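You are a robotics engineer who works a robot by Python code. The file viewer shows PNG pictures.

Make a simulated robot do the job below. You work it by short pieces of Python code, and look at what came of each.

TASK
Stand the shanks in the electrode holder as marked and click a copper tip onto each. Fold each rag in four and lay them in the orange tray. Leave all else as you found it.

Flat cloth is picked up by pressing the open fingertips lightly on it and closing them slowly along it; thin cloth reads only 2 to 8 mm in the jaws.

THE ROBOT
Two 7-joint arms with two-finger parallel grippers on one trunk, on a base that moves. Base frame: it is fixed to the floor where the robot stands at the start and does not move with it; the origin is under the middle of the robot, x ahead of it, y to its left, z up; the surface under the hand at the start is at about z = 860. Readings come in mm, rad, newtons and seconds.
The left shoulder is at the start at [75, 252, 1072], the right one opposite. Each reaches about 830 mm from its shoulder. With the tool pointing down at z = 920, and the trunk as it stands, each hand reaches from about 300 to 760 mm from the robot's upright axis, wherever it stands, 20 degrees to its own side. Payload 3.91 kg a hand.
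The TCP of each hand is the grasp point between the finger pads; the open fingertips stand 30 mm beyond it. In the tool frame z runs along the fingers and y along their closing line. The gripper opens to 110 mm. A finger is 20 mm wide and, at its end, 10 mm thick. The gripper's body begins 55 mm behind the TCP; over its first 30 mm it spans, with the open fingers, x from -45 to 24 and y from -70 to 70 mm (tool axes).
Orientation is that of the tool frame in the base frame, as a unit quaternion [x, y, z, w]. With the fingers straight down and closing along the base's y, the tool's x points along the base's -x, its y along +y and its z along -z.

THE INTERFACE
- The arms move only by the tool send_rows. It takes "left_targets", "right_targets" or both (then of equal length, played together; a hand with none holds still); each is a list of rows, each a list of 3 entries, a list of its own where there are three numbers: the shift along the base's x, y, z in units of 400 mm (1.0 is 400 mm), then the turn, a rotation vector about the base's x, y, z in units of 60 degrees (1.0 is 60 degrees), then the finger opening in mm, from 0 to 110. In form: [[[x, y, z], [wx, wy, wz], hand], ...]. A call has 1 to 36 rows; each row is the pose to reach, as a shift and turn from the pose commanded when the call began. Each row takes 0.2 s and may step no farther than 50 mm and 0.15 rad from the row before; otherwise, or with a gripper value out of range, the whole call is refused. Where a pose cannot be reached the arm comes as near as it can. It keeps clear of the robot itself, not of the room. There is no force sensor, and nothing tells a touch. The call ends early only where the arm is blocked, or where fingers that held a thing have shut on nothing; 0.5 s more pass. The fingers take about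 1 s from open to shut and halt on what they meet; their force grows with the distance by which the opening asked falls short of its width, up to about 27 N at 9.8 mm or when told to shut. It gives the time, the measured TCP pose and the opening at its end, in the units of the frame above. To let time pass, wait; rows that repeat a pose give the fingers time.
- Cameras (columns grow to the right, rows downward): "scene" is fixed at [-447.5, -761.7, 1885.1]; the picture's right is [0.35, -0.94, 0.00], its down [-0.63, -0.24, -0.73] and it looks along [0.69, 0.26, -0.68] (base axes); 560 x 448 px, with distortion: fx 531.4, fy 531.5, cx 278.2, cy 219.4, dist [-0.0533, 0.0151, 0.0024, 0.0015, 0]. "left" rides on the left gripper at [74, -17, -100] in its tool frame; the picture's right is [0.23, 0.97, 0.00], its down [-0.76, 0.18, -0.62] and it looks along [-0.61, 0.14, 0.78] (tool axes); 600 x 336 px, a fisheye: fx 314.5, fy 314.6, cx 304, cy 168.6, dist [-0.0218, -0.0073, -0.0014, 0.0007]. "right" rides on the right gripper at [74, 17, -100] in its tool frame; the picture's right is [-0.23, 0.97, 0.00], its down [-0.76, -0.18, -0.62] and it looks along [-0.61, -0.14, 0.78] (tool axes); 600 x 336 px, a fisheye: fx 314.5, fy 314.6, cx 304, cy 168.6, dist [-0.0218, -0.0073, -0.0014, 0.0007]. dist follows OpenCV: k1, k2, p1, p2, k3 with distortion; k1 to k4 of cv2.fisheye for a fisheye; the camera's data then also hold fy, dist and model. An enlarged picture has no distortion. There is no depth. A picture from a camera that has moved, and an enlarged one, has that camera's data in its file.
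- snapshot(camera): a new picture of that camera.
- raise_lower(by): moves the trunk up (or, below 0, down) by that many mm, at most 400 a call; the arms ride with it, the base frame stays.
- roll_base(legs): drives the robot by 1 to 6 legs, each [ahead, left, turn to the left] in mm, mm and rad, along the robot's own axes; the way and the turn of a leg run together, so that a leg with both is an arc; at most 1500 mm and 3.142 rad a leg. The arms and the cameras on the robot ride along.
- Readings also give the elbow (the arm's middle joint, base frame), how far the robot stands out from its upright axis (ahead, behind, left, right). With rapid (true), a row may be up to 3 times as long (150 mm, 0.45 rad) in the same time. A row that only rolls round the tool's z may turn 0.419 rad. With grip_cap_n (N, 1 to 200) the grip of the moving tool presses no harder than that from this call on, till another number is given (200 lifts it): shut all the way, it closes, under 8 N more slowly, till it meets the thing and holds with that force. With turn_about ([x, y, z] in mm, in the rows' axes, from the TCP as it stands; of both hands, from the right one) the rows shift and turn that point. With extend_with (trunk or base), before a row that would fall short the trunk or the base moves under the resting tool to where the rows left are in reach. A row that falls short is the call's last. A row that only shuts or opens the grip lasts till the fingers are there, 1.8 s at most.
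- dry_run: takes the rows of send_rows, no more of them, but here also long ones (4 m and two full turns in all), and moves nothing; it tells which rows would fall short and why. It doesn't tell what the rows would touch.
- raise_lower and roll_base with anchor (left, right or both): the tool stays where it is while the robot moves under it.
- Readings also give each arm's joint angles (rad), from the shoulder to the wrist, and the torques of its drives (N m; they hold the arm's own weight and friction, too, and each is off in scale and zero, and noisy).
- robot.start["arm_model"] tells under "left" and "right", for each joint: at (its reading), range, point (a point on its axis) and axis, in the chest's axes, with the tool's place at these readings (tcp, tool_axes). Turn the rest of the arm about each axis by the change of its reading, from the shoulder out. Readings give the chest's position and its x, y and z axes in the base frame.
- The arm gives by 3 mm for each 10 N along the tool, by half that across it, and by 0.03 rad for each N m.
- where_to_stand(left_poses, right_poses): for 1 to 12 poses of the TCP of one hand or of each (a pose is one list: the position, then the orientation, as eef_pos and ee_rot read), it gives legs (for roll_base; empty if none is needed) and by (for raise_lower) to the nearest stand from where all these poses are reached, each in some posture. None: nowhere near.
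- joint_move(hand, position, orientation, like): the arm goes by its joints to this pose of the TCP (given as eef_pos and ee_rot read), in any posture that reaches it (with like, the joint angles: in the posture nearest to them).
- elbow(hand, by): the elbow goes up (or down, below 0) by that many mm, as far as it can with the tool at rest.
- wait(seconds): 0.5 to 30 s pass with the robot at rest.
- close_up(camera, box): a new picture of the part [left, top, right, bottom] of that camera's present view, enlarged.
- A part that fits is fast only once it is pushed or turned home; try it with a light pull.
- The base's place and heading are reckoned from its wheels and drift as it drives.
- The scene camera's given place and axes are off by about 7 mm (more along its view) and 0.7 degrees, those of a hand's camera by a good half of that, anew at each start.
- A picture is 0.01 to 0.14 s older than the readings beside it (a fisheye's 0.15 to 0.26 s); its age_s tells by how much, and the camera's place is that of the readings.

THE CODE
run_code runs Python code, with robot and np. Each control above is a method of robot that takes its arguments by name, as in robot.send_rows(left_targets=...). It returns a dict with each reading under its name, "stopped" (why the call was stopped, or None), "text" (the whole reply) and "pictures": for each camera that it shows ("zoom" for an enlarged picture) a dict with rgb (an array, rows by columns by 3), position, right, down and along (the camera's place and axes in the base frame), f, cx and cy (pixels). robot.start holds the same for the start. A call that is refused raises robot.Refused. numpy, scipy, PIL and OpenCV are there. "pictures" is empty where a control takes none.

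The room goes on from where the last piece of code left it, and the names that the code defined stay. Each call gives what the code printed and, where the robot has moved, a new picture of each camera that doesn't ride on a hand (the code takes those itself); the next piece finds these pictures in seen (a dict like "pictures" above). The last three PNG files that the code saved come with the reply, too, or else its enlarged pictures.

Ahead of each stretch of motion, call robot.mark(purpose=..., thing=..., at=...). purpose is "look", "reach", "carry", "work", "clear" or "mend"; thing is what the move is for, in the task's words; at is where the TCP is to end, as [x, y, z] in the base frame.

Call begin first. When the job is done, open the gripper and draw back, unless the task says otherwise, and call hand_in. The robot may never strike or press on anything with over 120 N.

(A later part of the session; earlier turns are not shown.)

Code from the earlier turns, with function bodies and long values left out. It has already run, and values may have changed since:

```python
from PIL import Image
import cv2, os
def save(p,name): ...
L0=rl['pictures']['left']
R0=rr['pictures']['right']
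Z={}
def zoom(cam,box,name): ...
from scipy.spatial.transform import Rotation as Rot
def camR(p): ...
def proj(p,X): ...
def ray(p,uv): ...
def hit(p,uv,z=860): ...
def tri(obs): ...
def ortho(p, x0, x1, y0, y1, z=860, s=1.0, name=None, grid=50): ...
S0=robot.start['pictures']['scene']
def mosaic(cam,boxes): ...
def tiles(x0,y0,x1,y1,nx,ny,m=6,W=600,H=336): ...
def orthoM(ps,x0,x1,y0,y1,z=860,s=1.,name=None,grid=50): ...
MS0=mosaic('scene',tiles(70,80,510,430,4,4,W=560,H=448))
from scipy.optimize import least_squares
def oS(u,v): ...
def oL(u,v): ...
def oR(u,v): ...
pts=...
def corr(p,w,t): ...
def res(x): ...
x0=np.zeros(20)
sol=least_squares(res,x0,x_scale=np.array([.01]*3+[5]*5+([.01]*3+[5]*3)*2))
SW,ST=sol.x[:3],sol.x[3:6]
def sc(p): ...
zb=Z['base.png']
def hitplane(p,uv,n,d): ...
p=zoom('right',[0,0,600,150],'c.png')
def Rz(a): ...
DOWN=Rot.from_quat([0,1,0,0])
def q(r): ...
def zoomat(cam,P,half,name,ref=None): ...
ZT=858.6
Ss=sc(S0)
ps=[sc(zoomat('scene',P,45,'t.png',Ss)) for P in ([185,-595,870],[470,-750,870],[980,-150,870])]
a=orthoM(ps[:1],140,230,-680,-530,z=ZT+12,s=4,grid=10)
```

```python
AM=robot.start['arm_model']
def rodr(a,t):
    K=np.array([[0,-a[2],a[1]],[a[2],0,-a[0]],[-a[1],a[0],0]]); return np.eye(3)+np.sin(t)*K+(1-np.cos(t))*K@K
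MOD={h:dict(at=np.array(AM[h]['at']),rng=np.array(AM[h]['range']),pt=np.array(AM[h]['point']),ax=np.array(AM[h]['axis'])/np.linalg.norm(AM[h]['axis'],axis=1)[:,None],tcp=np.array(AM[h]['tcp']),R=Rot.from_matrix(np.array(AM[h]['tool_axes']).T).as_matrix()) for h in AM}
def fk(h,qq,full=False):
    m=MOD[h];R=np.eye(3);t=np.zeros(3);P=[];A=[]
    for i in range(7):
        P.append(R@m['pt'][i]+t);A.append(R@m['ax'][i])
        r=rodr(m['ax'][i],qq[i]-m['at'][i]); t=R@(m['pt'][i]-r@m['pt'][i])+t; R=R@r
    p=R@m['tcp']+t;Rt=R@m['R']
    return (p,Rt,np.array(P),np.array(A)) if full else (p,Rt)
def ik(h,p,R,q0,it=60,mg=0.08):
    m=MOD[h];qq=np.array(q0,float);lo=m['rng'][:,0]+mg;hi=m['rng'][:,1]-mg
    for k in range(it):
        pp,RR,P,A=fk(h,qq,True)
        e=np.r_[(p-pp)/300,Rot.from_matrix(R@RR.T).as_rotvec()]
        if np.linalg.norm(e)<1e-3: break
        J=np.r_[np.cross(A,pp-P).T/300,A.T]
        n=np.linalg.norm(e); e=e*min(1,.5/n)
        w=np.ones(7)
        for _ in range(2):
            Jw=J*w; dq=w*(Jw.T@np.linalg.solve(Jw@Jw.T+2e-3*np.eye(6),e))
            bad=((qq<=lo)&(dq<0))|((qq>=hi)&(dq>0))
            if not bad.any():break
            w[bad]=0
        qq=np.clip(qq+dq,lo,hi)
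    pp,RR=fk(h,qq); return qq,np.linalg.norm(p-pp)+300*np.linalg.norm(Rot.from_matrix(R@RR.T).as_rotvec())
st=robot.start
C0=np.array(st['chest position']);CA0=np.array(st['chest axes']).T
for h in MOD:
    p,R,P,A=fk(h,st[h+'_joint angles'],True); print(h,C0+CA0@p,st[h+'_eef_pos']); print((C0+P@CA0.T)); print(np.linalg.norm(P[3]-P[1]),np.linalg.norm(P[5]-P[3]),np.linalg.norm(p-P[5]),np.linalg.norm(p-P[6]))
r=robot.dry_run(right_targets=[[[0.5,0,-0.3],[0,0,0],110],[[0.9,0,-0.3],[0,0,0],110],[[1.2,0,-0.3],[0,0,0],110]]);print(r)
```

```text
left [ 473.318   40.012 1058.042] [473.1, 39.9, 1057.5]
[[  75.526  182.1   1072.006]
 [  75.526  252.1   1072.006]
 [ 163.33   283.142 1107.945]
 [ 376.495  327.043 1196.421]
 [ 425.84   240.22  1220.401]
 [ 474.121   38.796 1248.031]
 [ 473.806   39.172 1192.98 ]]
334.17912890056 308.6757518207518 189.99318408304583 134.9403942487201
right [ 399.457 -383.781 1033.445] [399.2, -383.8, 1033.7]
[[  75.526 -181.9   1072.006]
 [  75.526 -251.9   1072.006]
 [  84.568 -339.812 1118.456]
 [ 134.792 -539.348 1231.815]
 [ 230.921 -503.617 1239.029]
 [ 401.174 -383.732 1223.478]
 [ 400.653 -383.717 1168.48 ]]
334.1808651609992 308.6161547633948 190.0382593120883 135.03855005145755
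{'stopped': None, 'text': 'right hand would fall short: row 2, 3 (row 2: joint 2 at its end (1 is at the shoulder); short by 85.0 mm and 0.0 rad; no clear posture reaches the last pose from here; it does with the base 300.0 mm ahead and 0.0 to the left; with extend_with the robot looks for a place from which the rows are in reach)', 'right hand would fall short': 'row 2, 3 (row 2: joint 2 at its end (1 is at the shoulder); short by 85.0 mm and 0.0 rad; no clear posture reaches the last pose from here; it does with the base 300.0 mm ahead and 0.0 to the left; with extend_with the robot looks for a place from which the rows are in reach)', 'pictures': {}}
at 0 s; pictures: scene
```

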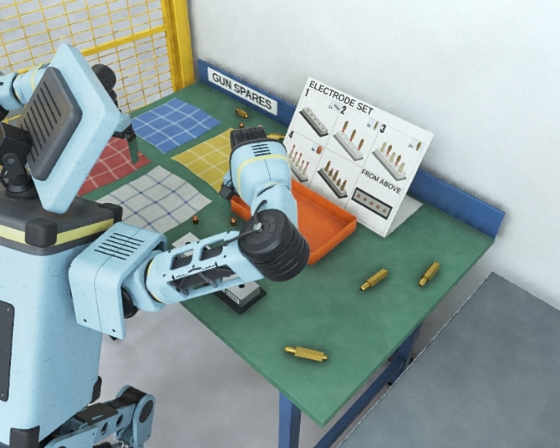

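```python
TA=np.radians(-22.35); E1=np.array([np.cos(TA),np.sin(TA),0]);E2=np.array([-np.sin(TA),np.cos(TA),0]);ZZ=np.array([0,0,1.])
def T(e1,e2,z=0): return E1*e1+E2*e2+ZZ*z
def toT(P): P=np.asarray(P,float); return np.array([P@E1,P@E2,P[2]])
def az(a): return np.array([np.cos(np.radians(a)),np.sin(np.radians(a)),0])
def frame(x,z): x=x-z*(x@z); x=x/np.linalg.norm(x); return np.array([x,np.cross(z,x),z]).T
def graspR(uaz,a,s):
    u=az(uaz);a=np.radians(a); return frame(s*(u*np.cos(a)+ZZ*np.sin(a)),-ZZ*np.cos(a)+u*np.sin(a))
def insR(daz,a,s):
    d=az(daz);a=np.radians(a); return frame(s*(-ZZ*np.cos(a)-d*np.sin(a)),-ZZ*np.sin(a)+d*np.cos(a))
Rc=corr(R0,sol.x[14:17],sol.x[17:20])
HOLES=np.array([hit(Rc,proj(R0,oR(*uv)),897.5) for uv in ((273,467),(347,498),(420,530),(495,562),(569,594))]);print(HOLES,[toT(h) for h in HOLES],np.linalg.norm(np.diff(HOLES,axis=0),axis=1))
SH={'S1':([183.5,-606],97),'S2':([448.5,-695],151),'S3':([517.5,-819],161.5),'A':([1022,-85],63),'B':([929,-241],-72.5)}
def chest(stand):
    R=Rz(stand[2]).as_matrix(); return np.array([stand[0],stand[1],0])+R@C0, R@CA0
def selfok(h,qq):
    p,R,P,A=fk(h,qq,True)
    pts=np.r_[np.linspace(P[3],P[5],5),np.linspace(P[5],p,4),[P[3]*.7+P[1]*.3]]
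    d=np.linalg.norm(np.maximum(0,np.abs(pts-[-10,0,-180])-[110,160,260]),axis=1).min()
    dh=np.linalg.norm(pts-[30,0,270],axis=1).min()-140
    return min(d,dh)
rng=np.random.default_rng(0)
def ikw(h,stand,P,R,q0=None,tries=6,mg=.1):
    c,A=chest(stand); p=A.T@(np.array(P)-c); Rr=A.T@R
    if np.linalg.norm(p-190*Rr[:,2]-MOD[h]['pt'][1])>636: return None
    for k in range(tries):
        qs=q0 if (k==0 and q0 is not None) else rng.uniform(MOD[h]['rng'][:,0],MOD[h]['rng'][:,1])
        qq,e=ik(h,p,Rr,qs,40,mg)
        if e<2:
            el=c+A@fk(h,qq,True)[2][3]
            if selfok(h,qq)>65 and el[2]>980: return qq
    return None
def wd(h,stand,P,R):
    c,A=chest(stand); return np.linalg.norm(np.array(P)-190*R[:,2]-c-A@MOD[h]['pt'][1])
def gpose(n,a,s):
    c,u=SH[n]; R=graspR(u,a,s); return np.array([c[0],c[1],ZT+9.5])-R[:,2]*25,R
def ipose(i,d,a,s,hh=30):
    R=insR(d,a,s); return HOLES[i]+ZZ*hh-R[:,2]*25,R
a=25
for e1 in (60,110,150):
  for e2 in (-200,-300,-400):
    for hd in (-20,0,20,40):
        b=T(e1,e2);stand=(b[0],b[1],hd-22.35)
        w=[wd('right',stand,*gpose(n,a,1)) for n in('S1','S2','S3')]
        if max(w)<636: print(e1,e2,hd,np.round(w),[int(wd('right',stand,*ipose(4,d,a,1))) for d in (-22,20,68,110,158)])
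```

```text
[[ 362.654 -217.389  897.5  ]
 [ 343.188 -263.794  897.5  ]
 [ 323.103 -309.556  897.5  ]
 [ 303.025 -356.553  897.5  ]
 [ 282.954 -402.906  897.5  ]] [array([418.076, -63.154, 897.5  ]), array([ 417.719, -113.475,  897.5  ]), array([ 416.544, -163.437,  897.5  ]), array([ 415.845, -214.539,  897.5  ]), array([ 414.909, -265.042,  897.5  ])] [50.323 49.975 51.107 50.512]
60 -300 40 [207. 491. 611.] [195, 72, 147, 274, 379]
60 -400 40 [167. 494. 601.] [289, 157, 169, 303, 436]
110 -200 20 [239. 507. 630.] [161, 55, 165, 284, 376]
110 -200 40 [253. 461. 590.] [145, 95, 153, 232, 296]
110 -300 20 [187. 503. 615.] [254, 126, 166, 301, 425]
110 -300 40 [170. 441. 562.] [216, 93, 102, 225, 337]
110 -400 20 [182. 518. 616.] [351, 221, 218, 348, 490]
110 -400 40 [118. 444. 551.] [303, 168, 132, 260, 399]
150 -200 20 [210. 468. 591.] [177, 66, 130, 245, 340]
150 -200 40 [238. 423. 553.] [177, 123, 135, 195, 258]
150 -300 20 [150. 463. 575.] [265, 131, 131, 265, 394]
150 -300 40 [146. 402. 523.] [238, 122, 72, 187, 305]
150 -400 20 [144. 480. 576.] [359, 224, 193, 317, 463]
150 -400 40 [ 80. 404. 511.] [320, 185, 110, 228, 373]
at 0 s; pictures: none, as the robot has not moved
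```

```python
import time
t0=time.time();out=[]
for h in('right','left'):
 for a in (25,40):
  for e1 in (0,75,150):
   for e2 in (-100,-200,-300,-400,-500):
    for hd in (-60,-40,-20,0,20,40):
        b=T(e1,e2);stand=(b[0],b[1],hd-22.35)
        w=[wd(h,stand,*gpose(n,a,1)) for n in('S2','S3')]
        if max(w)>628: continue
        g=[[ikw(h,stand,*gpose(n,a,s),tries=5) is not None for s in(1,-1)] for n in('S1','S2','S3')]
        if not(any(g[1]) and any(g[2])): continue
        ds=[d for d in range(-112,200,30) if all(wd(h,stand,*ipose(i,d,a,1))>250 and ikw(h,stand,*ipose(i,d,a,1),tries=4) is not None for i in(2,4))]
        print(h,a,e1,e2,hd,np.round(w),np.array(g,int).tolist(),ds)
        if time.time()-t0>100: break
print(time.time()-t0)
```

```text
right 25 75 -200 40 [494. 623.] [[0, 0], [1, 1], [1, 1]] [128, 158, 188]
right 25 75 -300 40 [476. 596.] [[0, 0], [1, 1], [1, 1]] [128, 188]
right 25 75 -400 40 [479. 586.] [[0, 0], [1, 1], [1, 1]] [158, 188]
right 25 75 -500 40 [501. 593.] [[0, 0], [1, 1], [1, 1]] [98]
right 25 150 -100 20 [493. 623.] [[1, 1], [1, 1], [0, 1]] [158]
right 25 150 -100 40 [465. 598.] [[1, 1], [1, 1], [1, 1]] []
right 25 150 -200 20 [468. 591.] [[0, 0], [1, 1], [1, 1]] []
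right 25 150 -200 40 [423. 553.] [[0, 0], [1, 1], [1, 1]] []
right 25 150 -300 20 [463. 575.] [[0, 0], [1, 1], [1, 1]] [128, 158]
right 25 150 -300 40 [402. 523.] [[0, 0], [1, 1], [1, 1]] []
right 25 150 -400 20 [480. 576.] [[0, 0], [1, 1], [1, 1]] []
right 25 150 -400 40 [404. 511.] [[0, 0], [1, 1], [1, 1]] [128]
right 25 150 -500 20 [516. 595.] [[0, 0], [1, 0], [1, 1]] [98]
right 25 150 -500 40 [431. 519.] [[0, 0], [1, 1], [1, 1]] [158]
right 40 150 -200 40 [471. 597.] [[1, 1], [1, 1], [1, 1]] []
right 40 150 -300 20 [511. 623.] [[0, 0], [1, 1], [1, 1]] [128]
right 40 150 -300 40 [450. 570.] [[0, 0], [1, 1], [1, 1]] [-112, 188]
right 40 150 -400 40 [452. 560.] [[0, 0], [1, 1], [1, 1]] [-112]
right 40 150 -500 40 [475. 567.] [[0, 0], [1, 1], [1, 1]] [128, 188]
left 25 75 -400 -60 [461. 590.] [[0, 0], [1, 1], [1, 1]] [158]
left 25 75 -500 -60 [440. 562.] [[0, 0], [1, 1], [1, 1]] [158, 188]
left 25 75 -500 -40 [491. 619.] [[0, 0], [1, 1], [1, 1]] [-112, 128, 158, 188]
left 25 150 -300 -60 [437. 570.] [[1, 0], [1, 1], [1, 1]] []
left 25 150 -400 -60 [391. 521.] [[0, 0], [1, 1], [1, 1]] []
left 25 150 -400 -40 [460. 592.] [[0, 1], [1, 1], [1, 1]] []
left 25 150 -500 -60 [366. 489.] [[0, 0], [1, 1], [1, 1]] [188]
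left 25 150 -500 -40 [419. 548.] [[0, 0], [1, 1], [1, 1]] [-112, 188]
left 40 75 -500 -60 [489. 609.] [[0, 0], [1, 1], [0, 1]] [188]
left 40 150 -300 -60 [481. 609.] [[0, 0], [1, 1], [1, 1]] []
left 40 150 -400 -60 [438. 565.] [[0, 0], [1, 1], [1, 1]] []
left 40 150 -500 -60 [415. 535.] [[0, 0], [1, 1], [1, 1]] [188]
left 40 150 -500 -40 [467. 593.] [[0, 0], [1, 1], [1, 1]] []
12.874857664108276
at 0 s; pictures: none, as the robot has not moved
```

```python
def margin(h,qq):
    r=MOD[h]['rng']; return np.minimum(qq-r[:,0],r[:,1]-qq).min()
def best(h,stand,P,R,n=14):
    c,A=chest(stand); p=A.T@(np.array(P)-c); Rr=A.T@R; b=(-1,None)
    if np.linalg.norm(p-190*Rr[:,2]-MOD[h]['pt'][1])>638: return b
    for k in range(n):
        qq,e=ik(h,p,Rr,rng.uniform(MOD[h]['rng'][:,0],MOD[h]['rng'][:,1]),40,rng.choice([.05,.15,.3]))
        if e<2 and selfok(h,qq)>60 and (c+A@fk(h,qq,True)[2][3])[2]>980:
            m=margin(h,qq)
            if m>b[0]: b=(m,qq)
    return b
def stT(e1,e2,hd): b=T(e1,e2); return (b[0],b[1],hd-22.35)
a=30
for s in [(0,0,22.35),(75,-250,40),(75,-300,50),(30,-300,60),(0,-350,70),(60,-200,60),(130,-300,25),(150,-150,25)]:
    stand=stT(*s)
    print(s,[ (n,int(wd('right',stand,*gpose(n,a,1))),round(best('right',stand,*gpose(n,a,1))[0],2)) for n in('S1','S2','S3')])
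    for i in(0,2,4): print('   ',i,[(d,round(best('right',stand,*ipose(i,d,a,1))[0],2)) for d in (70,90,110,130,150,170,190)])
```

```text
(0, 0, 22.35) [('S1', 476, np.float64(0.44)), ('S2', 680, -1), ('S3', 810, -1)]
    0 [(70, -1), (90, np.float64(0.25)), (110, np.float64(0.45)), (130, np.float64(0.57)), (150, np.float64(0.32)), (170, np.float64(0.15)), (190, np.float64(0.16))]
    2 [(70, np.float64(0.15)), (90, np.float64(0.33)), (110, np.float64(0.49)), (130, np.float64(0.51)), (150, np.float64(0.15)), (170, np.float64(0.18)), (190, np.float64(0.05))]
    4 [(70, np.float64(0.21)), (90, np.float64(0.52)), (110, np.float64(0.25)), (130, np.float64(0.3)), (150, np.float64(0.3)), (170, np.float64(0.15)), (190, np.float64(0.16))]
(75, -250, 40) [('S1', 247, -1), ('S2', 499, np.float64(0.38)), ('S3', 623, np.float64(0.28))]
    0 [(70, -1), (90, -1), (110, np.float64(0.21)), (130, np.float64(0.45)), (150, np.float64(0.55)), (170, np.float64(0.09)), (190, np.float64(0.3))]
    2 [(70, -1), (90, -1), (110, -1), (130, np.float64(0.24)), (150, np.float64(0.41)), (170, np.float64(0.31)), (190, np.float64(0.2))]
    4 [(70, -1), (90, -1), (110, -1), (130, np.float64(0.12)), (150, np.float64(0.24)), (170, np.float64(0.33)), (190, np.float64(0.37))]
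(75, -300, 50) [('S1', 226, -1), ('S2', 476, np.float64(0.4)), ('S3', 599, np.float64(0.3))]
    0 [(70, -1), (90, -1), (110, np.float64(0.18)), (130, np.float64(0.41)), (150, np.float64(0.39)), (170, np.float64(0.5)), (190, np.float64(0.33))]
    2 [(70, -1), (90, -1), (110, -1), (130, np.float64(0.18)), (150, np.float64(0.37)), (170, np.float64(0.52)), (190, np.float64(0.2))]
    4 [(70, -1), (90, -1), (110, -1), (130, np.float64(0.05)), (150, np.float64(0.18)), (170, np.float64(0.28)), (190, np.float64(0.3))]
(30, -300, 60) [('S1', 279, np.float64(0.08)), ('S2', 515, np.float64(0.45)), ('S3', 641, -1)]
    0 [(70, -1), (90, -1), (110, np.float64(0.17)), (130, np.float64(0.39)), (150, np.float64(0.55)), (170, np.float64(0.36)), (190, np.float64(0.3))]
    2 [(70, -1), (90, -1), (110, -1), (130, np.float64(0.22)), (150, np.float64(0.38)), (170, np.float64(0.48)), (190, np.float64(0.39))]
    4 [(70, -1), (90, -1), (110, -1), (130, np.float64(0.14)), (150, np.float64(0.24)), (170, np.float64(0.3)), (190, np.float64(0.33))]
(0, -350, 70) [('S1', 290, np.float64(0.05)), ('S2', 537, np.float64(0.4)), ('S3', 662, -1)]
    0 [(70, -1), (90, -1), (110, np.float64(0.25)), (130, np.float64(0.48)), (150, np.float64(0.59)), (170, np.float64(0.37)), (190, np.float64(0.25))]
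    2 [(70, -1), (90, -1), (110, np.float64(0.11)), (130, np.float64(0.3)), (150, np.float64(0.46)), (170, np.float64(0.39)), (190, np.float64(0.3))]
    4 [(70, -1), (90, -1), (110, -1), (130, np.float64(0.22)), (150, np.float64(0.32)), (170, np.float64(0.39)), (190, np.float64(0.31))]
(60, -200, 60) [('S1', 352, np.float64(0.33)), ('S2', 520, np.float64(0.38)), ('S3', 651, -1)]
    0 [(70, -1), (90, -1), (110, -1), (130, np.float64(0.12)), (150, np.float64(0.28)), (170, np.float64(0.42)), (190, np.float64(0.31))]
    2 [(70, -1), (90, -1), (110, -1), (130, -1), (150, np.float64(0.14)), (170, np.float64(0.21)), (190, np.float64(0.25))]
    4 [(70, -1), (90, -1), (110, -1), (130, np.float64(0.09)), (150, np.float64(0.11)), (170, np.float64(0.1)), (190, np.float64(0.07))]
(130, -300, 25) [('S1', 173, -1), ('S2', 481, np.float64(0.4)), ('S3', 595, np.float64(0.16))]
    0 [(70, -1), (90, np.float64(0.23)), (110, np.float64(0.45)), (130, np.float64(0.33)), (150, np.float64(0.43)), (170, np.float64(0.39)), (190, -1)]
    2 [(70, -1), (90, -1), (110, np.float64(0.19)), (130, np.float64(0.07)), (150, np.float64(0.56)), (170, np.float64(0.53)), (190, np.float64(0.3))]
    4 [(70, -1), (90, -1), (110, -1), (130, np.float64(0.2)), (150, np.float64(0.38)), (170, np.float64(0.4)), (190, np.float64(0.37))]
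(150, -150, 25) [('S1', 270, -1), ('S2', 481, np.float64(0.35)), ('S3', 608, np.float64(0.31))]
    0 [(70, -1), (90, -1), (110, -1), (130, np.float64(0.25)), (150, np.float64(0.45)), (170, np.float64(0.58)), (190, np.float64(0.19))]
    2 [(70, -1), (90, -1), (110, -1), (130, np.float64(0.07)), (150, np.float64(0.15)), (170, np.float64(0.17)), (190, np.float64(0.32))]
    4 [(70, -1), (90, -1), (110, -1), (130, -1), (150, -1), (170, np.float64(0.15)), (190, np.float64(0.18))]
at 0 s; pictures: none, as the robot has not moved
```

```python
def pose(r,h): return np.array(r[h+'_eef_pos'],float),Rot.from_quat(r[h+'_ee_rot']).as_matrix()
def mark_pts(p,X,name=None,col=(255,0,255),im=None,scale=1):
    if im is None: im=p['rgb'].copy()
    for uv in proj(p,np.array(X,float).reshape(-1,3)):
        if np.all(np.abs(uv)<5000): cv2.drawMarker(im,(int(round(uv[0])),int(round(uv[1]))),col,cv2.MARKER_CROSS,9,1)
    if name: Image.fromarray(im).save(name)
    return im
FZ={}
for h,ref in(('right',R0),('left',L0)):
    P,R=pose(st,h); ims=[]
    for sg in(-1,1):
        p=zoomat(h,P+R@[0,sg*57,22],45,'t.png',ref); FZ[h,sg]=p
        X=[P+R@[x,sg*y,30] for x in(-10,10) for y in(55.1,65.1)]+[P+R@[x,sg*55.1,10] for x in(-10,10)]
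        im=mark_pts(p,X); print(h,sg,im.shape,proj(p,np.array(X)).round(0).tolist()); 
        c=np.zeros((600,600,3),np.uint8);c[:im.shape[0],:im.shape[1]]=im;ims.append(c)
    Image.fromarray(np.hstack(ims)).save('f'+h+'.png')
os.remove('t.png')
```

```text
right -1 (600, 600, 3) [[414.0, 336.0], [315.0, 355.0], [316.0, 153.0], [210.0, 176.0], [354.0, 479.0], [240.0, 288.0]]
right 1 (600, 600, 3) [[215.0, 382.0], [330.0, 360.0], [216.0, 175.0], [341.0, 149.0], [288.0, 505.0], [296.0, 282.0]]
left -1 (600, 600, 3) [[383.0, 386.0], [269.0, 363.0], [381.0, 179.0], [256.0, 152.0], [309.0, 507.0], [298.0, 286.0]]
left 1 (600, 600, 3) [[181.0, 335.0], [281.0, 355.0], [279.0, 151.0], [387.0, 174.0], [240.0, 481.0], [355.0, 288.0]]
at 0 s; pictures: fright.png, fleft.png
```

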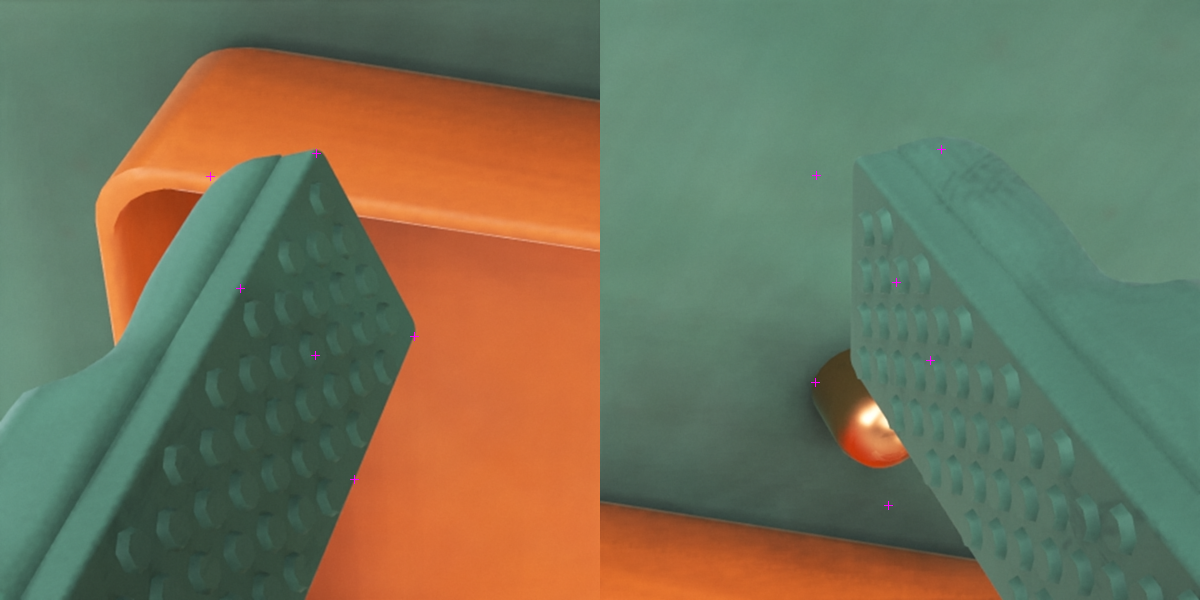

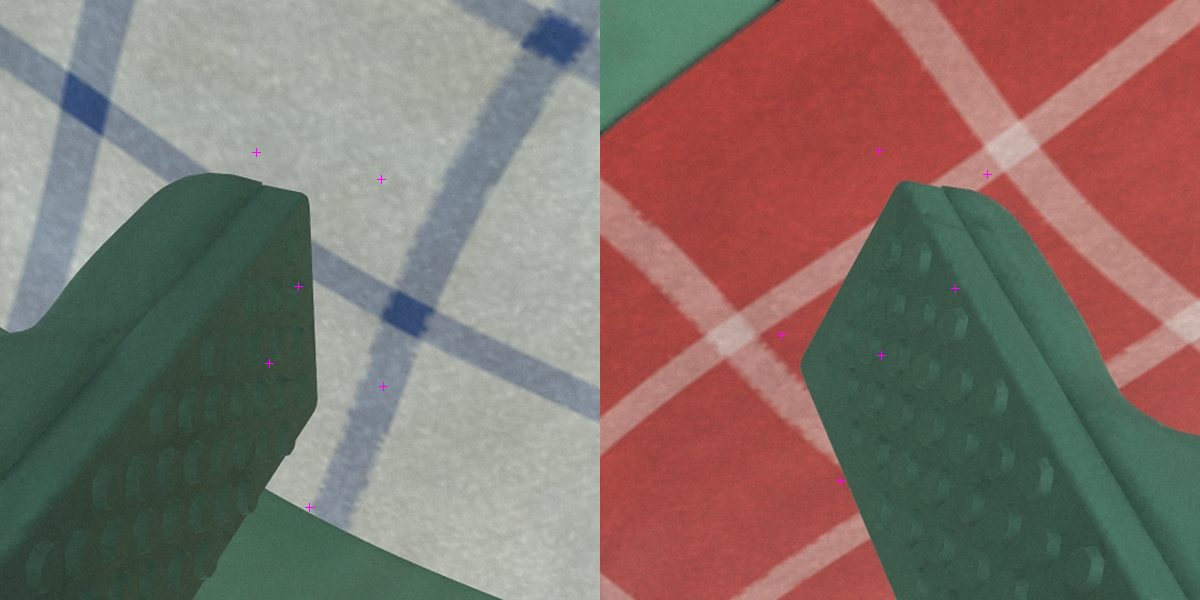

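```python
def cc(p,D):
    qq=dict(p); Rm=camR(p).T; Rn=Rm@Rot.from_rotvec(D[:3]).as_matrix()
    qq['right'],qq['down'],qq['along']=Rn.T; qq['position']=np.array(p['position'])+Rm@D[3:]; return qq
FO={'right':{-1:[(319,147),(417,326)],1:[(254,159),(251,368)]},'left':{-1:[(309,193),(318,405)],1:[(301,179),(199,366)]}}
def fres(h,D):
    P,R=pose(st,h);o=[]
    for sg in(-1,1):
        p=cc(FZ[h,sg],D)
        for x,uv in zip((10,-10),FO[h][sg]): o+=list((proj(p,P+R@[x,sg*55.1,30])-uv)/4)
    return o
DC={}
for h in FO:
    s_=least_squares(lambda D:np.r_[fres(h,D),D[:3]/.005,D[3:]/3],np.zeros(6),x_scale=[.01]*3+[3]*3);DC[h]=s_.x;print(h,s_.x,s_.fun[:8]*4)
CUR={'r':st}
def rows_from(P0,R0_,poses):
    return [[list(map(float,(P-P0)/400)),list(map(float,Rot.from_matrix(R@R0_.T).as_rotvec()/np.radians(60))),float(g)] for P,R,g in poses]
from scipy.spatial.transform import Slerp
def seg(a,b,step=40,rs=.13,n=None):
    (P0,R0_,g0),(P1,R1,g1)=a,b
    ang=np.linalg.norm(Rot.from_matrix(R1@R0_.T).as_rotvec())
    if n is None: n=max(1,int(np.ceil(max(np.linalg.norm(P1-P0)/step,ang/rs))))
    sl=Slerp([0,1],Rot.from_matrix([R0_,R1]))
    return [(P0+(P1-P0)*t,sl(t).as_matrix(),g0+(g1-g0)*t) for t in np.arange(1,n+1)/n]
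def dry(h,poses):
    P,R=pose(CUR['r'],h)
    try: return robot.dry_run(**{h+'_targets':rows_from(P,R,poses)})['text']
    except robot.Refused as e: return 'REFUSED '+str(e)
Pg,Rg=gpose('S1',30,1);Pg[2]=ZT+33
for d in (100,110,120,130):
  Pi,Ri=ipose(0,d,30,1)
  mid=Rz(0).as_matrix()@DOWN.as_matrix()
  print(d,dry('right',[(Pg+[0,0,80],Rg,50),(Pg,Rg,50),(Pg+[0,0,100],Rg,20),(np.array([300,-450,1030]),graspR(190,0,1),20),(Pi+[0,0,80],Ri,20),(Pi,Ri,20)]))
```

```text
right [-0.001 -0.     0.    -1.534  0.169  3.762] [-0.231 -4.262  2.073  4.228 -0.755 -2.374 -1.198  2.995]
left [-0.001 -0.     0.003  1.754 -3.462  9.428] [ 1.618 -4.396  1.794  3.835  0.273 -2.97  -3.642  3.698]
100 every row is in reach
110 every row is in reach
120 every row is in reach
130 every row is in reach
at 0 s; pictures: scene
```

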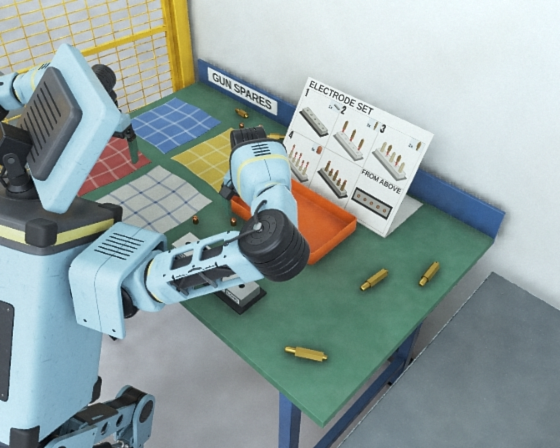

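```python
def fishbox(ref,b):
    # predicted pinhole window of a close-up
    us=np.linspace(b[0],b[2],7);vs=np.linspace(b[1],b[3],7)
    c=np.array([camR(ref)@ray(ref,(u,v)) for u in us for v in vs]); t=c[:,:2]/np.maximum(c[:,2:],.05)
    lo,hi=t.min(0),t.max(0); return (lo+hi)/2,(hi-lo).max()
for b in ([300,0,600,40],[100,0,450,20],[0,0,600,150]):
    c,w=fishbox(R0,b); print(600/w,300-c*600/w)
def bestbox(ref,X,m=1.08):
    c=(np.array(X,float).reshape(-1,3)-ref['position'])@camR(ref).T; t=c[:,:2]/c[:,2:]
    uv=proj(ref,np.array(X,float).reshape(-1,3))
    if uv[:,0].min()>0 and uv[:,0].max()<600 and uv[:,1].min()>0 and uv[:,1].max()<336:
        lo,hi=uv.min(0),uv.max(0);ce=(lo+hi)/2;hw=np.maximum((hi-lo)/2*m,20)
        return [int(max(0,ce[0]-hw[0])),int(max(0,ce[1]-hw[1])),int(min(600,ce[0]+hw[0])),int(min(336,ce[1]+hw[1]))]
    bb=None
    for u0 in range(0,600,25):
        for u1 in range(u0+50,601,25):
            for v0,v1 in((0,16),(0,60),(0,120),(320,336)):
                ce,w=fishbox(ref,[u0,v0,u1,v1])
                if np.abs(t-ce).max()<w/2/m and (bb is None or w<bb[0]): bb=(w,[u0,v0,u1,v1])
    return bb[1] if bb else None
def look(cam,X,name='t.png',ref=None):
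    if ref is None: ref=robot.snapshot(camera=cam)['pictures'][cam]
    b=bestbox(ref,X)
    if b is None: print('no box');return None
    p=robot.close_up(camera=cam,box=b)['pictures']['zoom']
    if name: save(p,name)
    return p
u=az(97);c=np.array([183.5,-606,868])
V0s=look('right',[c+u*60,c-u*45],'a.png',R0)
V0h=look('right',[HOLES[0]+E2*15,HOLES[4]-E2*15],'b.png',R0)
V0l=look('left',[HOLES[0]+E2*15,HOLES[1]-E2*15,HOLES[0]+[0,0,50]],'c.png',L0)
```

```text
324.14918201238993 [  4.618 539.982]
409.28673699027945 [365.684 556.64 ]
157.1451945620351 [311.363 390.982]
no box
at 0 s; pictures: a.png, b.png
```

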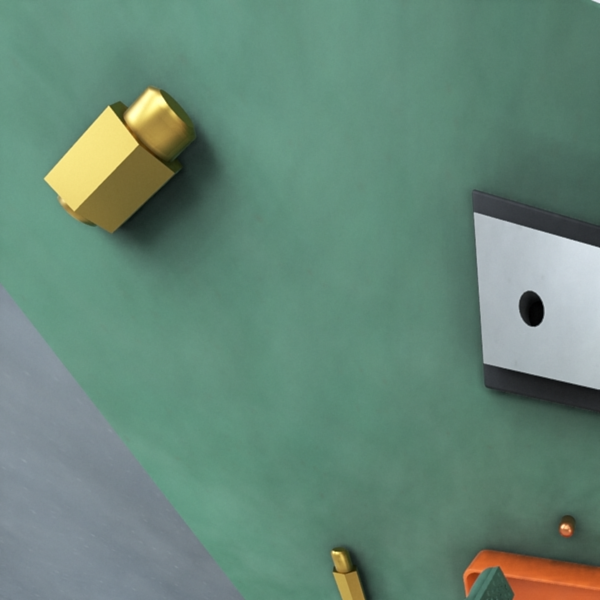

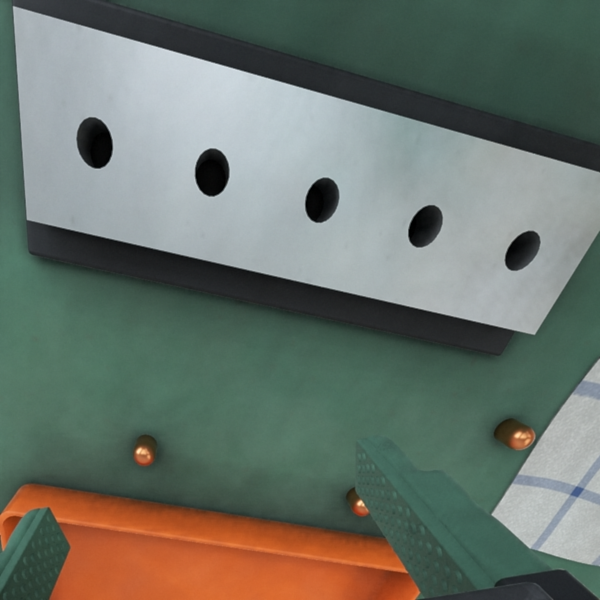

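```python
CMD={h:pose(st,h)+(110.,) for h in('left','right')}
def send(left=None,right=None,**kw):
    n=max(len(left or []),len(right or [])); args={}
    for h,ps in(('left',left),('right',right)):
        if ps:
            ps=list(ps)+[ps[-1]]*(n-len(ps)); args[h+'_targets']=rows_from(CMD[h][0],CMD[h][1],ps)
    r=getattr(robot,'send_rows')(**args,**kw); CUR['r']=r
    for h,ps in(('left',left),('right',right)):
        if ps:
            P,R=pose(r,h); CMD[h]=ps[-1]
            e=P-ps[-1][0]; er=Rot.from_matrix(R@ps[-1][1].T).as_rotvec()
            print(h,'at',P,'err',e.round(1),er.round(3),'open',r[h+'_opening'],'q',np.round(r[h+'_joint angles'],2),'elbow',r[h+'_elbow'])
    if r['stopped']: print('STOPPED',r['stopped'])
    extra=[k for k in r if k not in st]
    if extra: print({k:r[k] for k in extra})
    return r
def spline(way,step=42,rs=.135,ease=True):
    # smooth path through waypoints (P,R,g); corners rounded
    dense=[way[0]]
    for a,b in zip(way[:-1],way[1:]): dense+=seg(a,b,step=step/8,rs=rs/8)
    N=len(dense);P=np.array([d[0] for d in dense]);G=np.array([d[2] for d in dense],float);Q=np.array([Rot.from_matrix(d[1]).as_quat() for d in dense])
    for i in range(1,N):
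        if Q[i]@Q[i-1]<0:Q[i]=-Q[i]
    def sm(A):
        B=A.copy()
        for i in range(N):
            w=min(6,i,N-1-i);B[i]=A[i-w:i+w+1].mean(0)
        return B
    P,Q=sm(P),sm(Q);Rs=Rot.from_quat(Q)
    ds=np.maximum(np.linalg.norm(np.diff(P,axis=0),axis=1)/step,(Rs[1:]*Rs[:-1].inv()).magnitude()/rs)+1e-6;s=np.r_[0,np.cumsum(ds)]
    n=max(1,int(np.ceil(s[-1]+(1 if ease and s[-1]>1 else 0))));w=np.ones(n)
    if ease and n>2:w[0]=w[-1]=.5
    t=np.cumsum(w)/w.sum()*s[-1];t[-1]=s[-1];sl=Slerp(s,Rs)
    return [(np.array([np.interp(x,s,P[:,k]) for k in range(3)]),sl(x).as_matrix(),float(np.interp(x,s,G))) for x in t]
def path(h,*way,**kw): return spline([CMD[h]]+list(way),**kw)
Rg=graspR(97,30,1);u=az(97)
Pg=np.array([183.5,-606,ZT+33])-15.7*u
Ppre=Pg+[0,0,55]
robot.mark(purpose='reach',thing='long shank',at=Ppre.tolist())
ps=path('right',(Ppre+[25,25,35],Rg,55),(Ppre,Rg,50));print(len(ps))
r=send(right=ps)
c=np.array([183.5,-606,868])
V1s=look('right',[c+u*65,c-u*55,c+[30,0,0],c-[30,0,0]],'a.png')
R1=robot.snapshot(camera='right')['pictures']['right'];save(R1,'r.png')
H0=zoom('scene',[165,222,275,320],'h.png')
```

```text
14
right at [ 184.9 -622.   946.5] err [-0.5 -0.4 -0.1] [-0.001  0.003  0.002] open 49.3 q [ 1.31  2.2  -1.22  1.64  2.42 -1.57  0.82] elbow [-36.0, -537.0, 1206.1]
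{"right joints allow a turn about the tool's z of": [2.443, -4.014]}
at 4 s; pictures: scene, a.png, r.png, h.png
```

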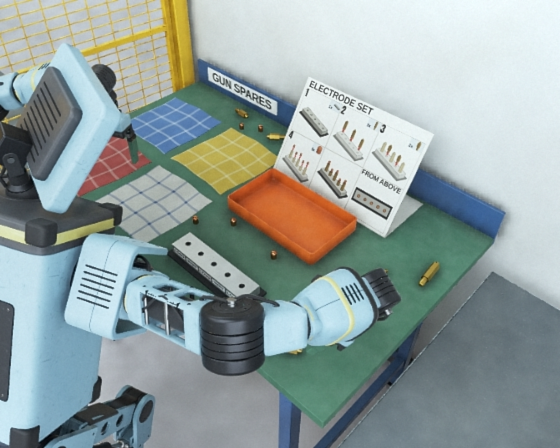

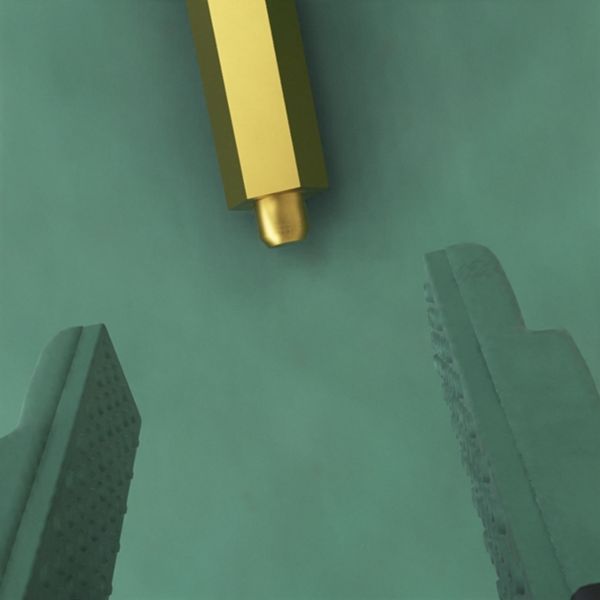

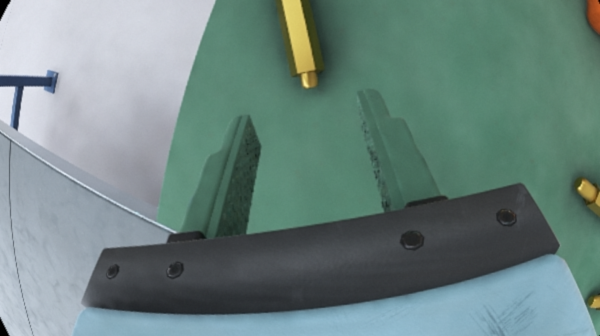

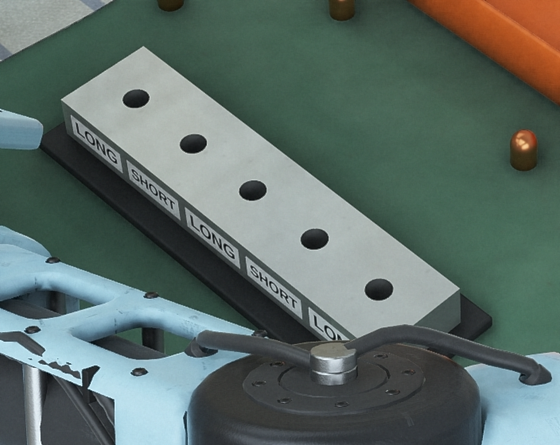

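```python
print(V1s['f'],V1s['cx'],V1s['cy'],bestbox(R1,[c+u*65,c-u*55,c+[30,0,0],c-[30,0,0]]))
V1s=zoom('right',[150,0,450,16],'a.png');print(V1s['f'],V1s['cx'],V1s['cy'])
MS1=mosaic('scene',tiles(150,90,370,290,3,3,W=560,H=448))
orthoM([sc(p) for p in MS1],220,1100,-720,150,z=ZT+2,name='o.png',s=1.3);
```

```text
911.8 265.6 483.3 [265, 18, 364, 208]
506.8 309.6 603.8
at 4 s; pictures: a.png, o.png
```

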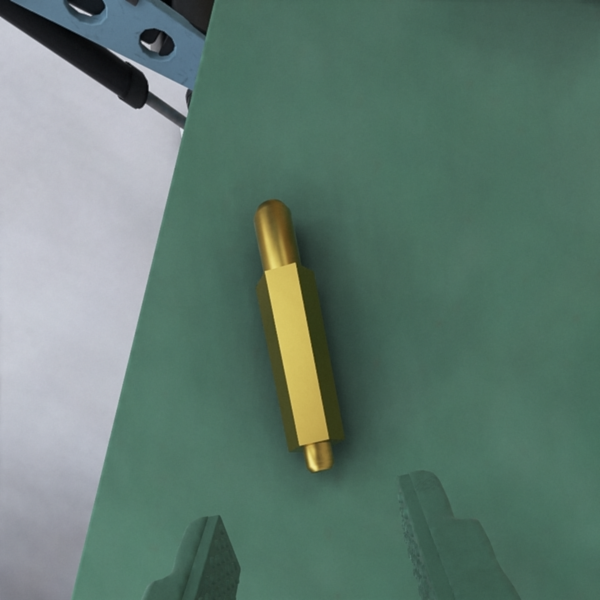

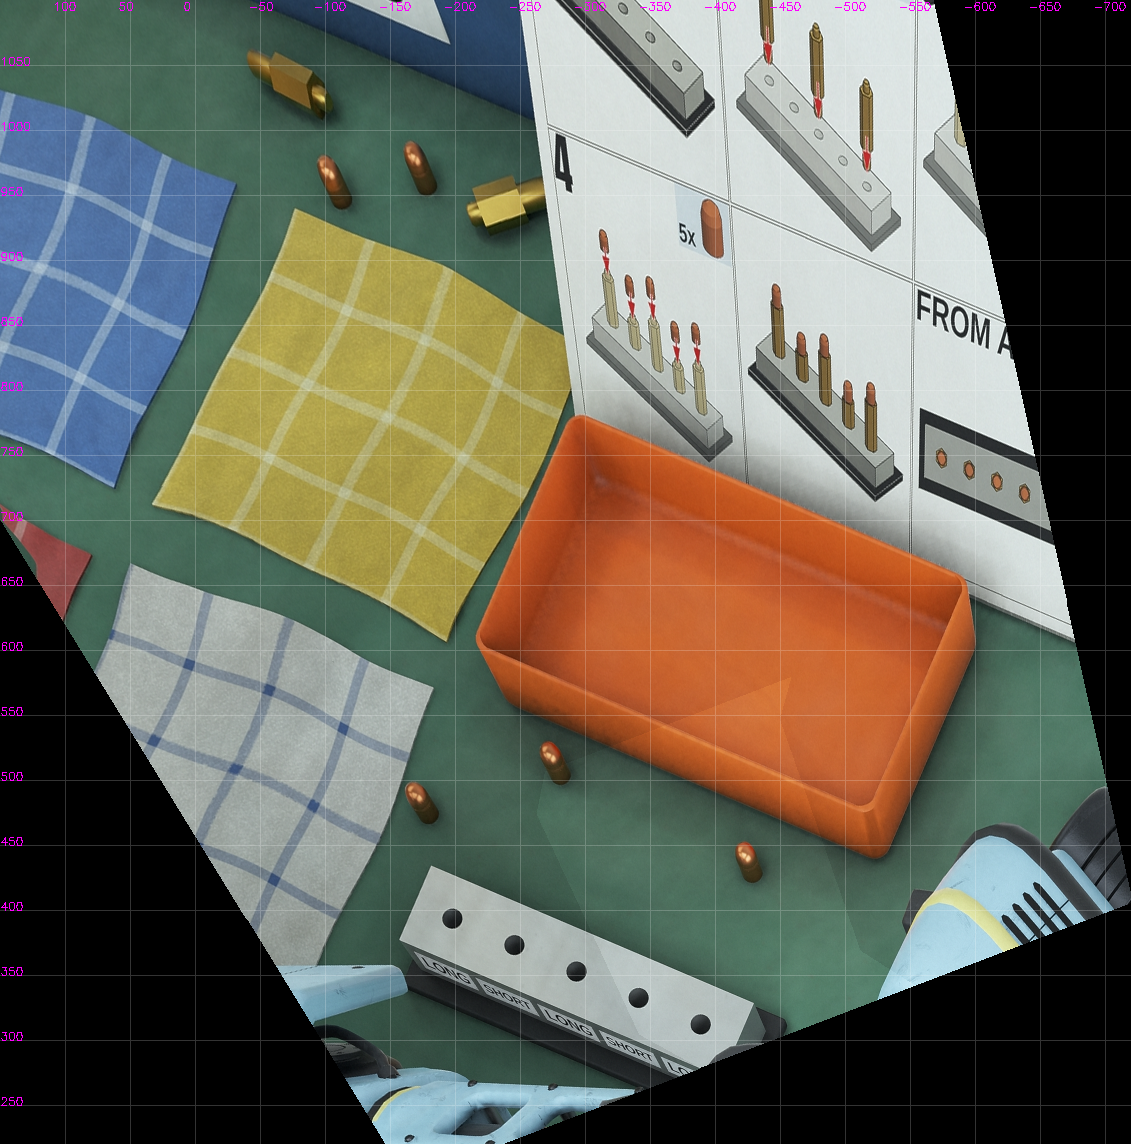

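```python
def cr(p): return cc(p,DC['right'])
def cl(p): return cc(p,DC['left'])
o0=[(109,105),(139,141),(44,179),(77,211)];o1=[(264,270),(295,263),(299,445),(329,439)]
Xs=[]
for a_,b_ in zip(o0,o1):
    X,e=tri([(cr(V0s),a_),(cr(V1s),b_)]);Xs.append(X);print(X,np.round(e,2))
Xs=np.array(Xs);print(np.linalg.norm(Xs[0]-Xs[2]),np.linalg.norm(Xs[1]-Xs[3]),np.linalg.norm(Xs[0]-Xs[1]),np.linalg.norm(Xs[2]-Xs[3]))
for z in(870,874,878,882):
    Y=np.array([hit(cr(V1s),b_,z) for b_ in o1]);d=Y[:2].mean(0)-Y[2:].mean(0);print(z,Y.mean(0),np.linalg.norm(d),np.degrees(np.arctan2(d[1],d[0])),np.linalg.norm(Y[0]-Y[1]),np.linalg.norm(Y[2]-Y[3]))
hv=[(523,251),(426,226),(322,200),(212,173),(95,143)]
for z in(890,894,898,902):
    Y=np.array([hit(cr(V0h),b_,z) for b_ in hv]);print(z,Y[2],np.linalg.norm(np.diff(Y,axis=0),axis=1))
```

```text
[ 184.971 -542.843  919.156] [11.49 11.49]
[ 193.195 -541.465  917.648] [11.48 11.48]
[ 192.187 -589.198  921.708] [12.64 12.64]
[ 200.483 -588.151  919.363] [12.79 12.79]
46.98309064187085 47.281827907820976 8.473798952292464 8.684071837213779
870 [ 175.486 -545.132  870.   ] 62.24009914319851 97.29323521471264 11.442975733229318 11.519930941790845
874 [ 175.957 -546.382  874.   ] 60.97517099650229 97.29323521471265 11.210415980173298 11.285807200073435
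878 [ 176.429 -547.632  878.   ] 59.710242849805965 97.29323521471265 10.977856227117288 11.051683458355988
882 [ 176.901 -548.881  882.   ] 58.44531470310952 97.29323521471265 10.745296474061238 10.81755971663854
890 [ 324.452 -310.202  890.   ] [50.483 50.873 50.635 50.69 ]
894 [ 324.519 -311.161  894.   ] [49.649 50.032 49.798 49.852]
898 [ 324.587 -312.12   898.   ] [48.815 49.191 48.961 49.014]
902 [ 324.654 -313.08   902.   ] [47.981 48.351 48.124 48.177]
at 4 s; pictures: none, as the robot has not moved
```

```python
print([hit(cr(V0s),a_,877) for a_ in o0])
print({k:v for k,v in V1s.items() if k!='rgb'});print({k:v for k,v in R1.items() if k!='rgb'})
print(r['text'])
p=zoom('scene',[265,310,355,382],'b.png')
mark_pts(sc(p),[c+u*54,c+u*30,c-u*30],'b.png')
R1b=robot.snapshot(camera='right')['pictures']['right'];mark_pts(R1b,[c+u*54,c+u*30,c-u*30,[448.5,-695,868],[517.5,-819,868]],'r.png');
```

```text
[array([ 171.475, -578.362,  877.   ]), array([ 181.952, -575.974,  877.   ]), array([ 178.856, -638.745,  877.   ]), array([ 190.15 , -635.572,  877.   ])]
{'position': array([ 200.7, -606. , 1070.3]), 'right': array([ 0.99 , -0.075, -0.117]), 'down': array([-0.056, -0.986,  0.16 ]), 'along': array([-0.127, -0.152, -0.98 ]), 'f': 506.8, 'cx': 309.6, 'cy': 603.8, 'age_s': 0.229}
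{'position': array([ 200.7, -606. , 1070.3]), 'right': array([ 0.99 , -0.075, -0.117]), 'down': array([-0.056, -0.986,  0.16 ]), 'along': array([-0.127, -0.152, -0.98 ]), 'f': 314.5, 'cx': 304.0, 'cy': 168.6, 'fy': 314.6, 'dist': array([-0.022, -0.007, -0.001,  0.001]), 'model': 'fisheye', 'age_s': 0.229}
t: 3.6
left_eef_pos: [473.2, 39.9, 1057.6]
left_ee_rot: [-0.003, 1.0, 0.003, -0.004]
left_opening: 110.2
left_joint angles: [2.51, 0.316, -1.536, 1.62, -1.189, 1.71, -1.801]
left_joint torques: [17.88, -0.45, 6.94, -3.81, 0.23, -0.04, -0.05]
left_elbow: [376.9, 326.8, 1195.9]
right_eef_pos: [184.9, -622.0, 946.5]
right_ee_rot: [0.64, 0.724, 0.17, -0.195]
right_opening: 49.3
right_joint angles: [1.309, 2.201, -1.223, 1.637, 2.416, -1.567, 0.815]
right_joint torques: [0.16, 11.3, 7.24, -3.07, 0.45, -0.46, 0.0]
right_elbow: [-36.0, -537.0, 1206.1]
right joints allow a turn about the tool's z of: [2.443, -4.014]
trunk travel left (down, up): [-335.0, 179.0]
robot x, y, heading: [-0.1, -1.3, 0.002]
stands out: [520.0, 310.0, 390.0, 780.0]
chest position: [58.4, -0.0, 1082.9]
chest axes: [[0.8515, 0.0001, -0.5243], [0.0, 1.0, 0.0001], [0.5243, -0.0001, 0.8515]]
at 4 s; pictures: b.png, r.png
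```

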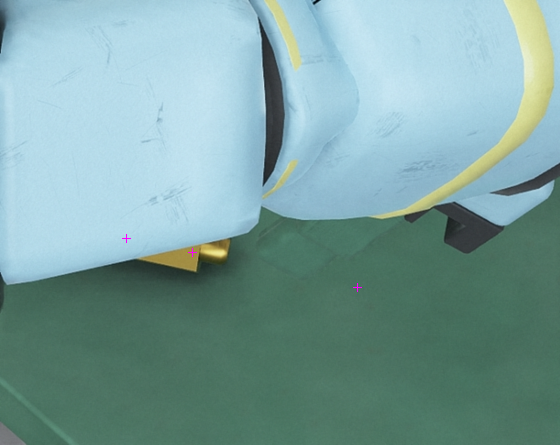

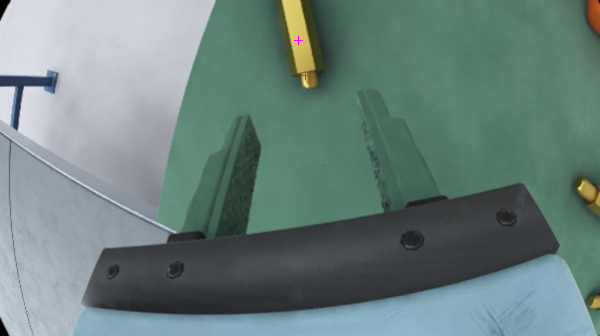

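```python
Sn=robot.snapshot(camera='scene')['pictures']['scene']
d=cv2.absdiff(cv2.GaussianBlur(Sn['rgb'],(3,3),0),cv2.GaussianBlur(S0['rgb'],(3,3),0));Image.fromarray(cv2.resize(np.clip(d*3.,0,255).astype(np.uint8),None,fx=1.6,fy=1.6)).save('d.png')
c=np.array([176.3,-547.4,868]);u=az(97.3);Rg=graspR(97.3,30,1)
Pg=np.array([c[0],c[1],ZT+33])-15.7*u
robot.mark(purpose='reach',thing='long shank',at=Pg.tolist())
r=send(right=path('right',(Pg+[0,0,22],Rg,48)))
V2s=zoom('right',[170,0,430,100],'a.png')
```

```text
right at [ 178.3 -562.8  913.7] err [0.  0.2 0.1] [-0.002  0.002 -0.004] open 49.3 q [ 1.33  2.27 -1.31  1.9   2.4  -1.38  0.9 ] elbow [-54.0, -525.9, 1213.9]
{"right joints allow a turn about the tool's z of": [2.443, -4.189]}
at 5 s; pictures: scene, d.png, a.png
```

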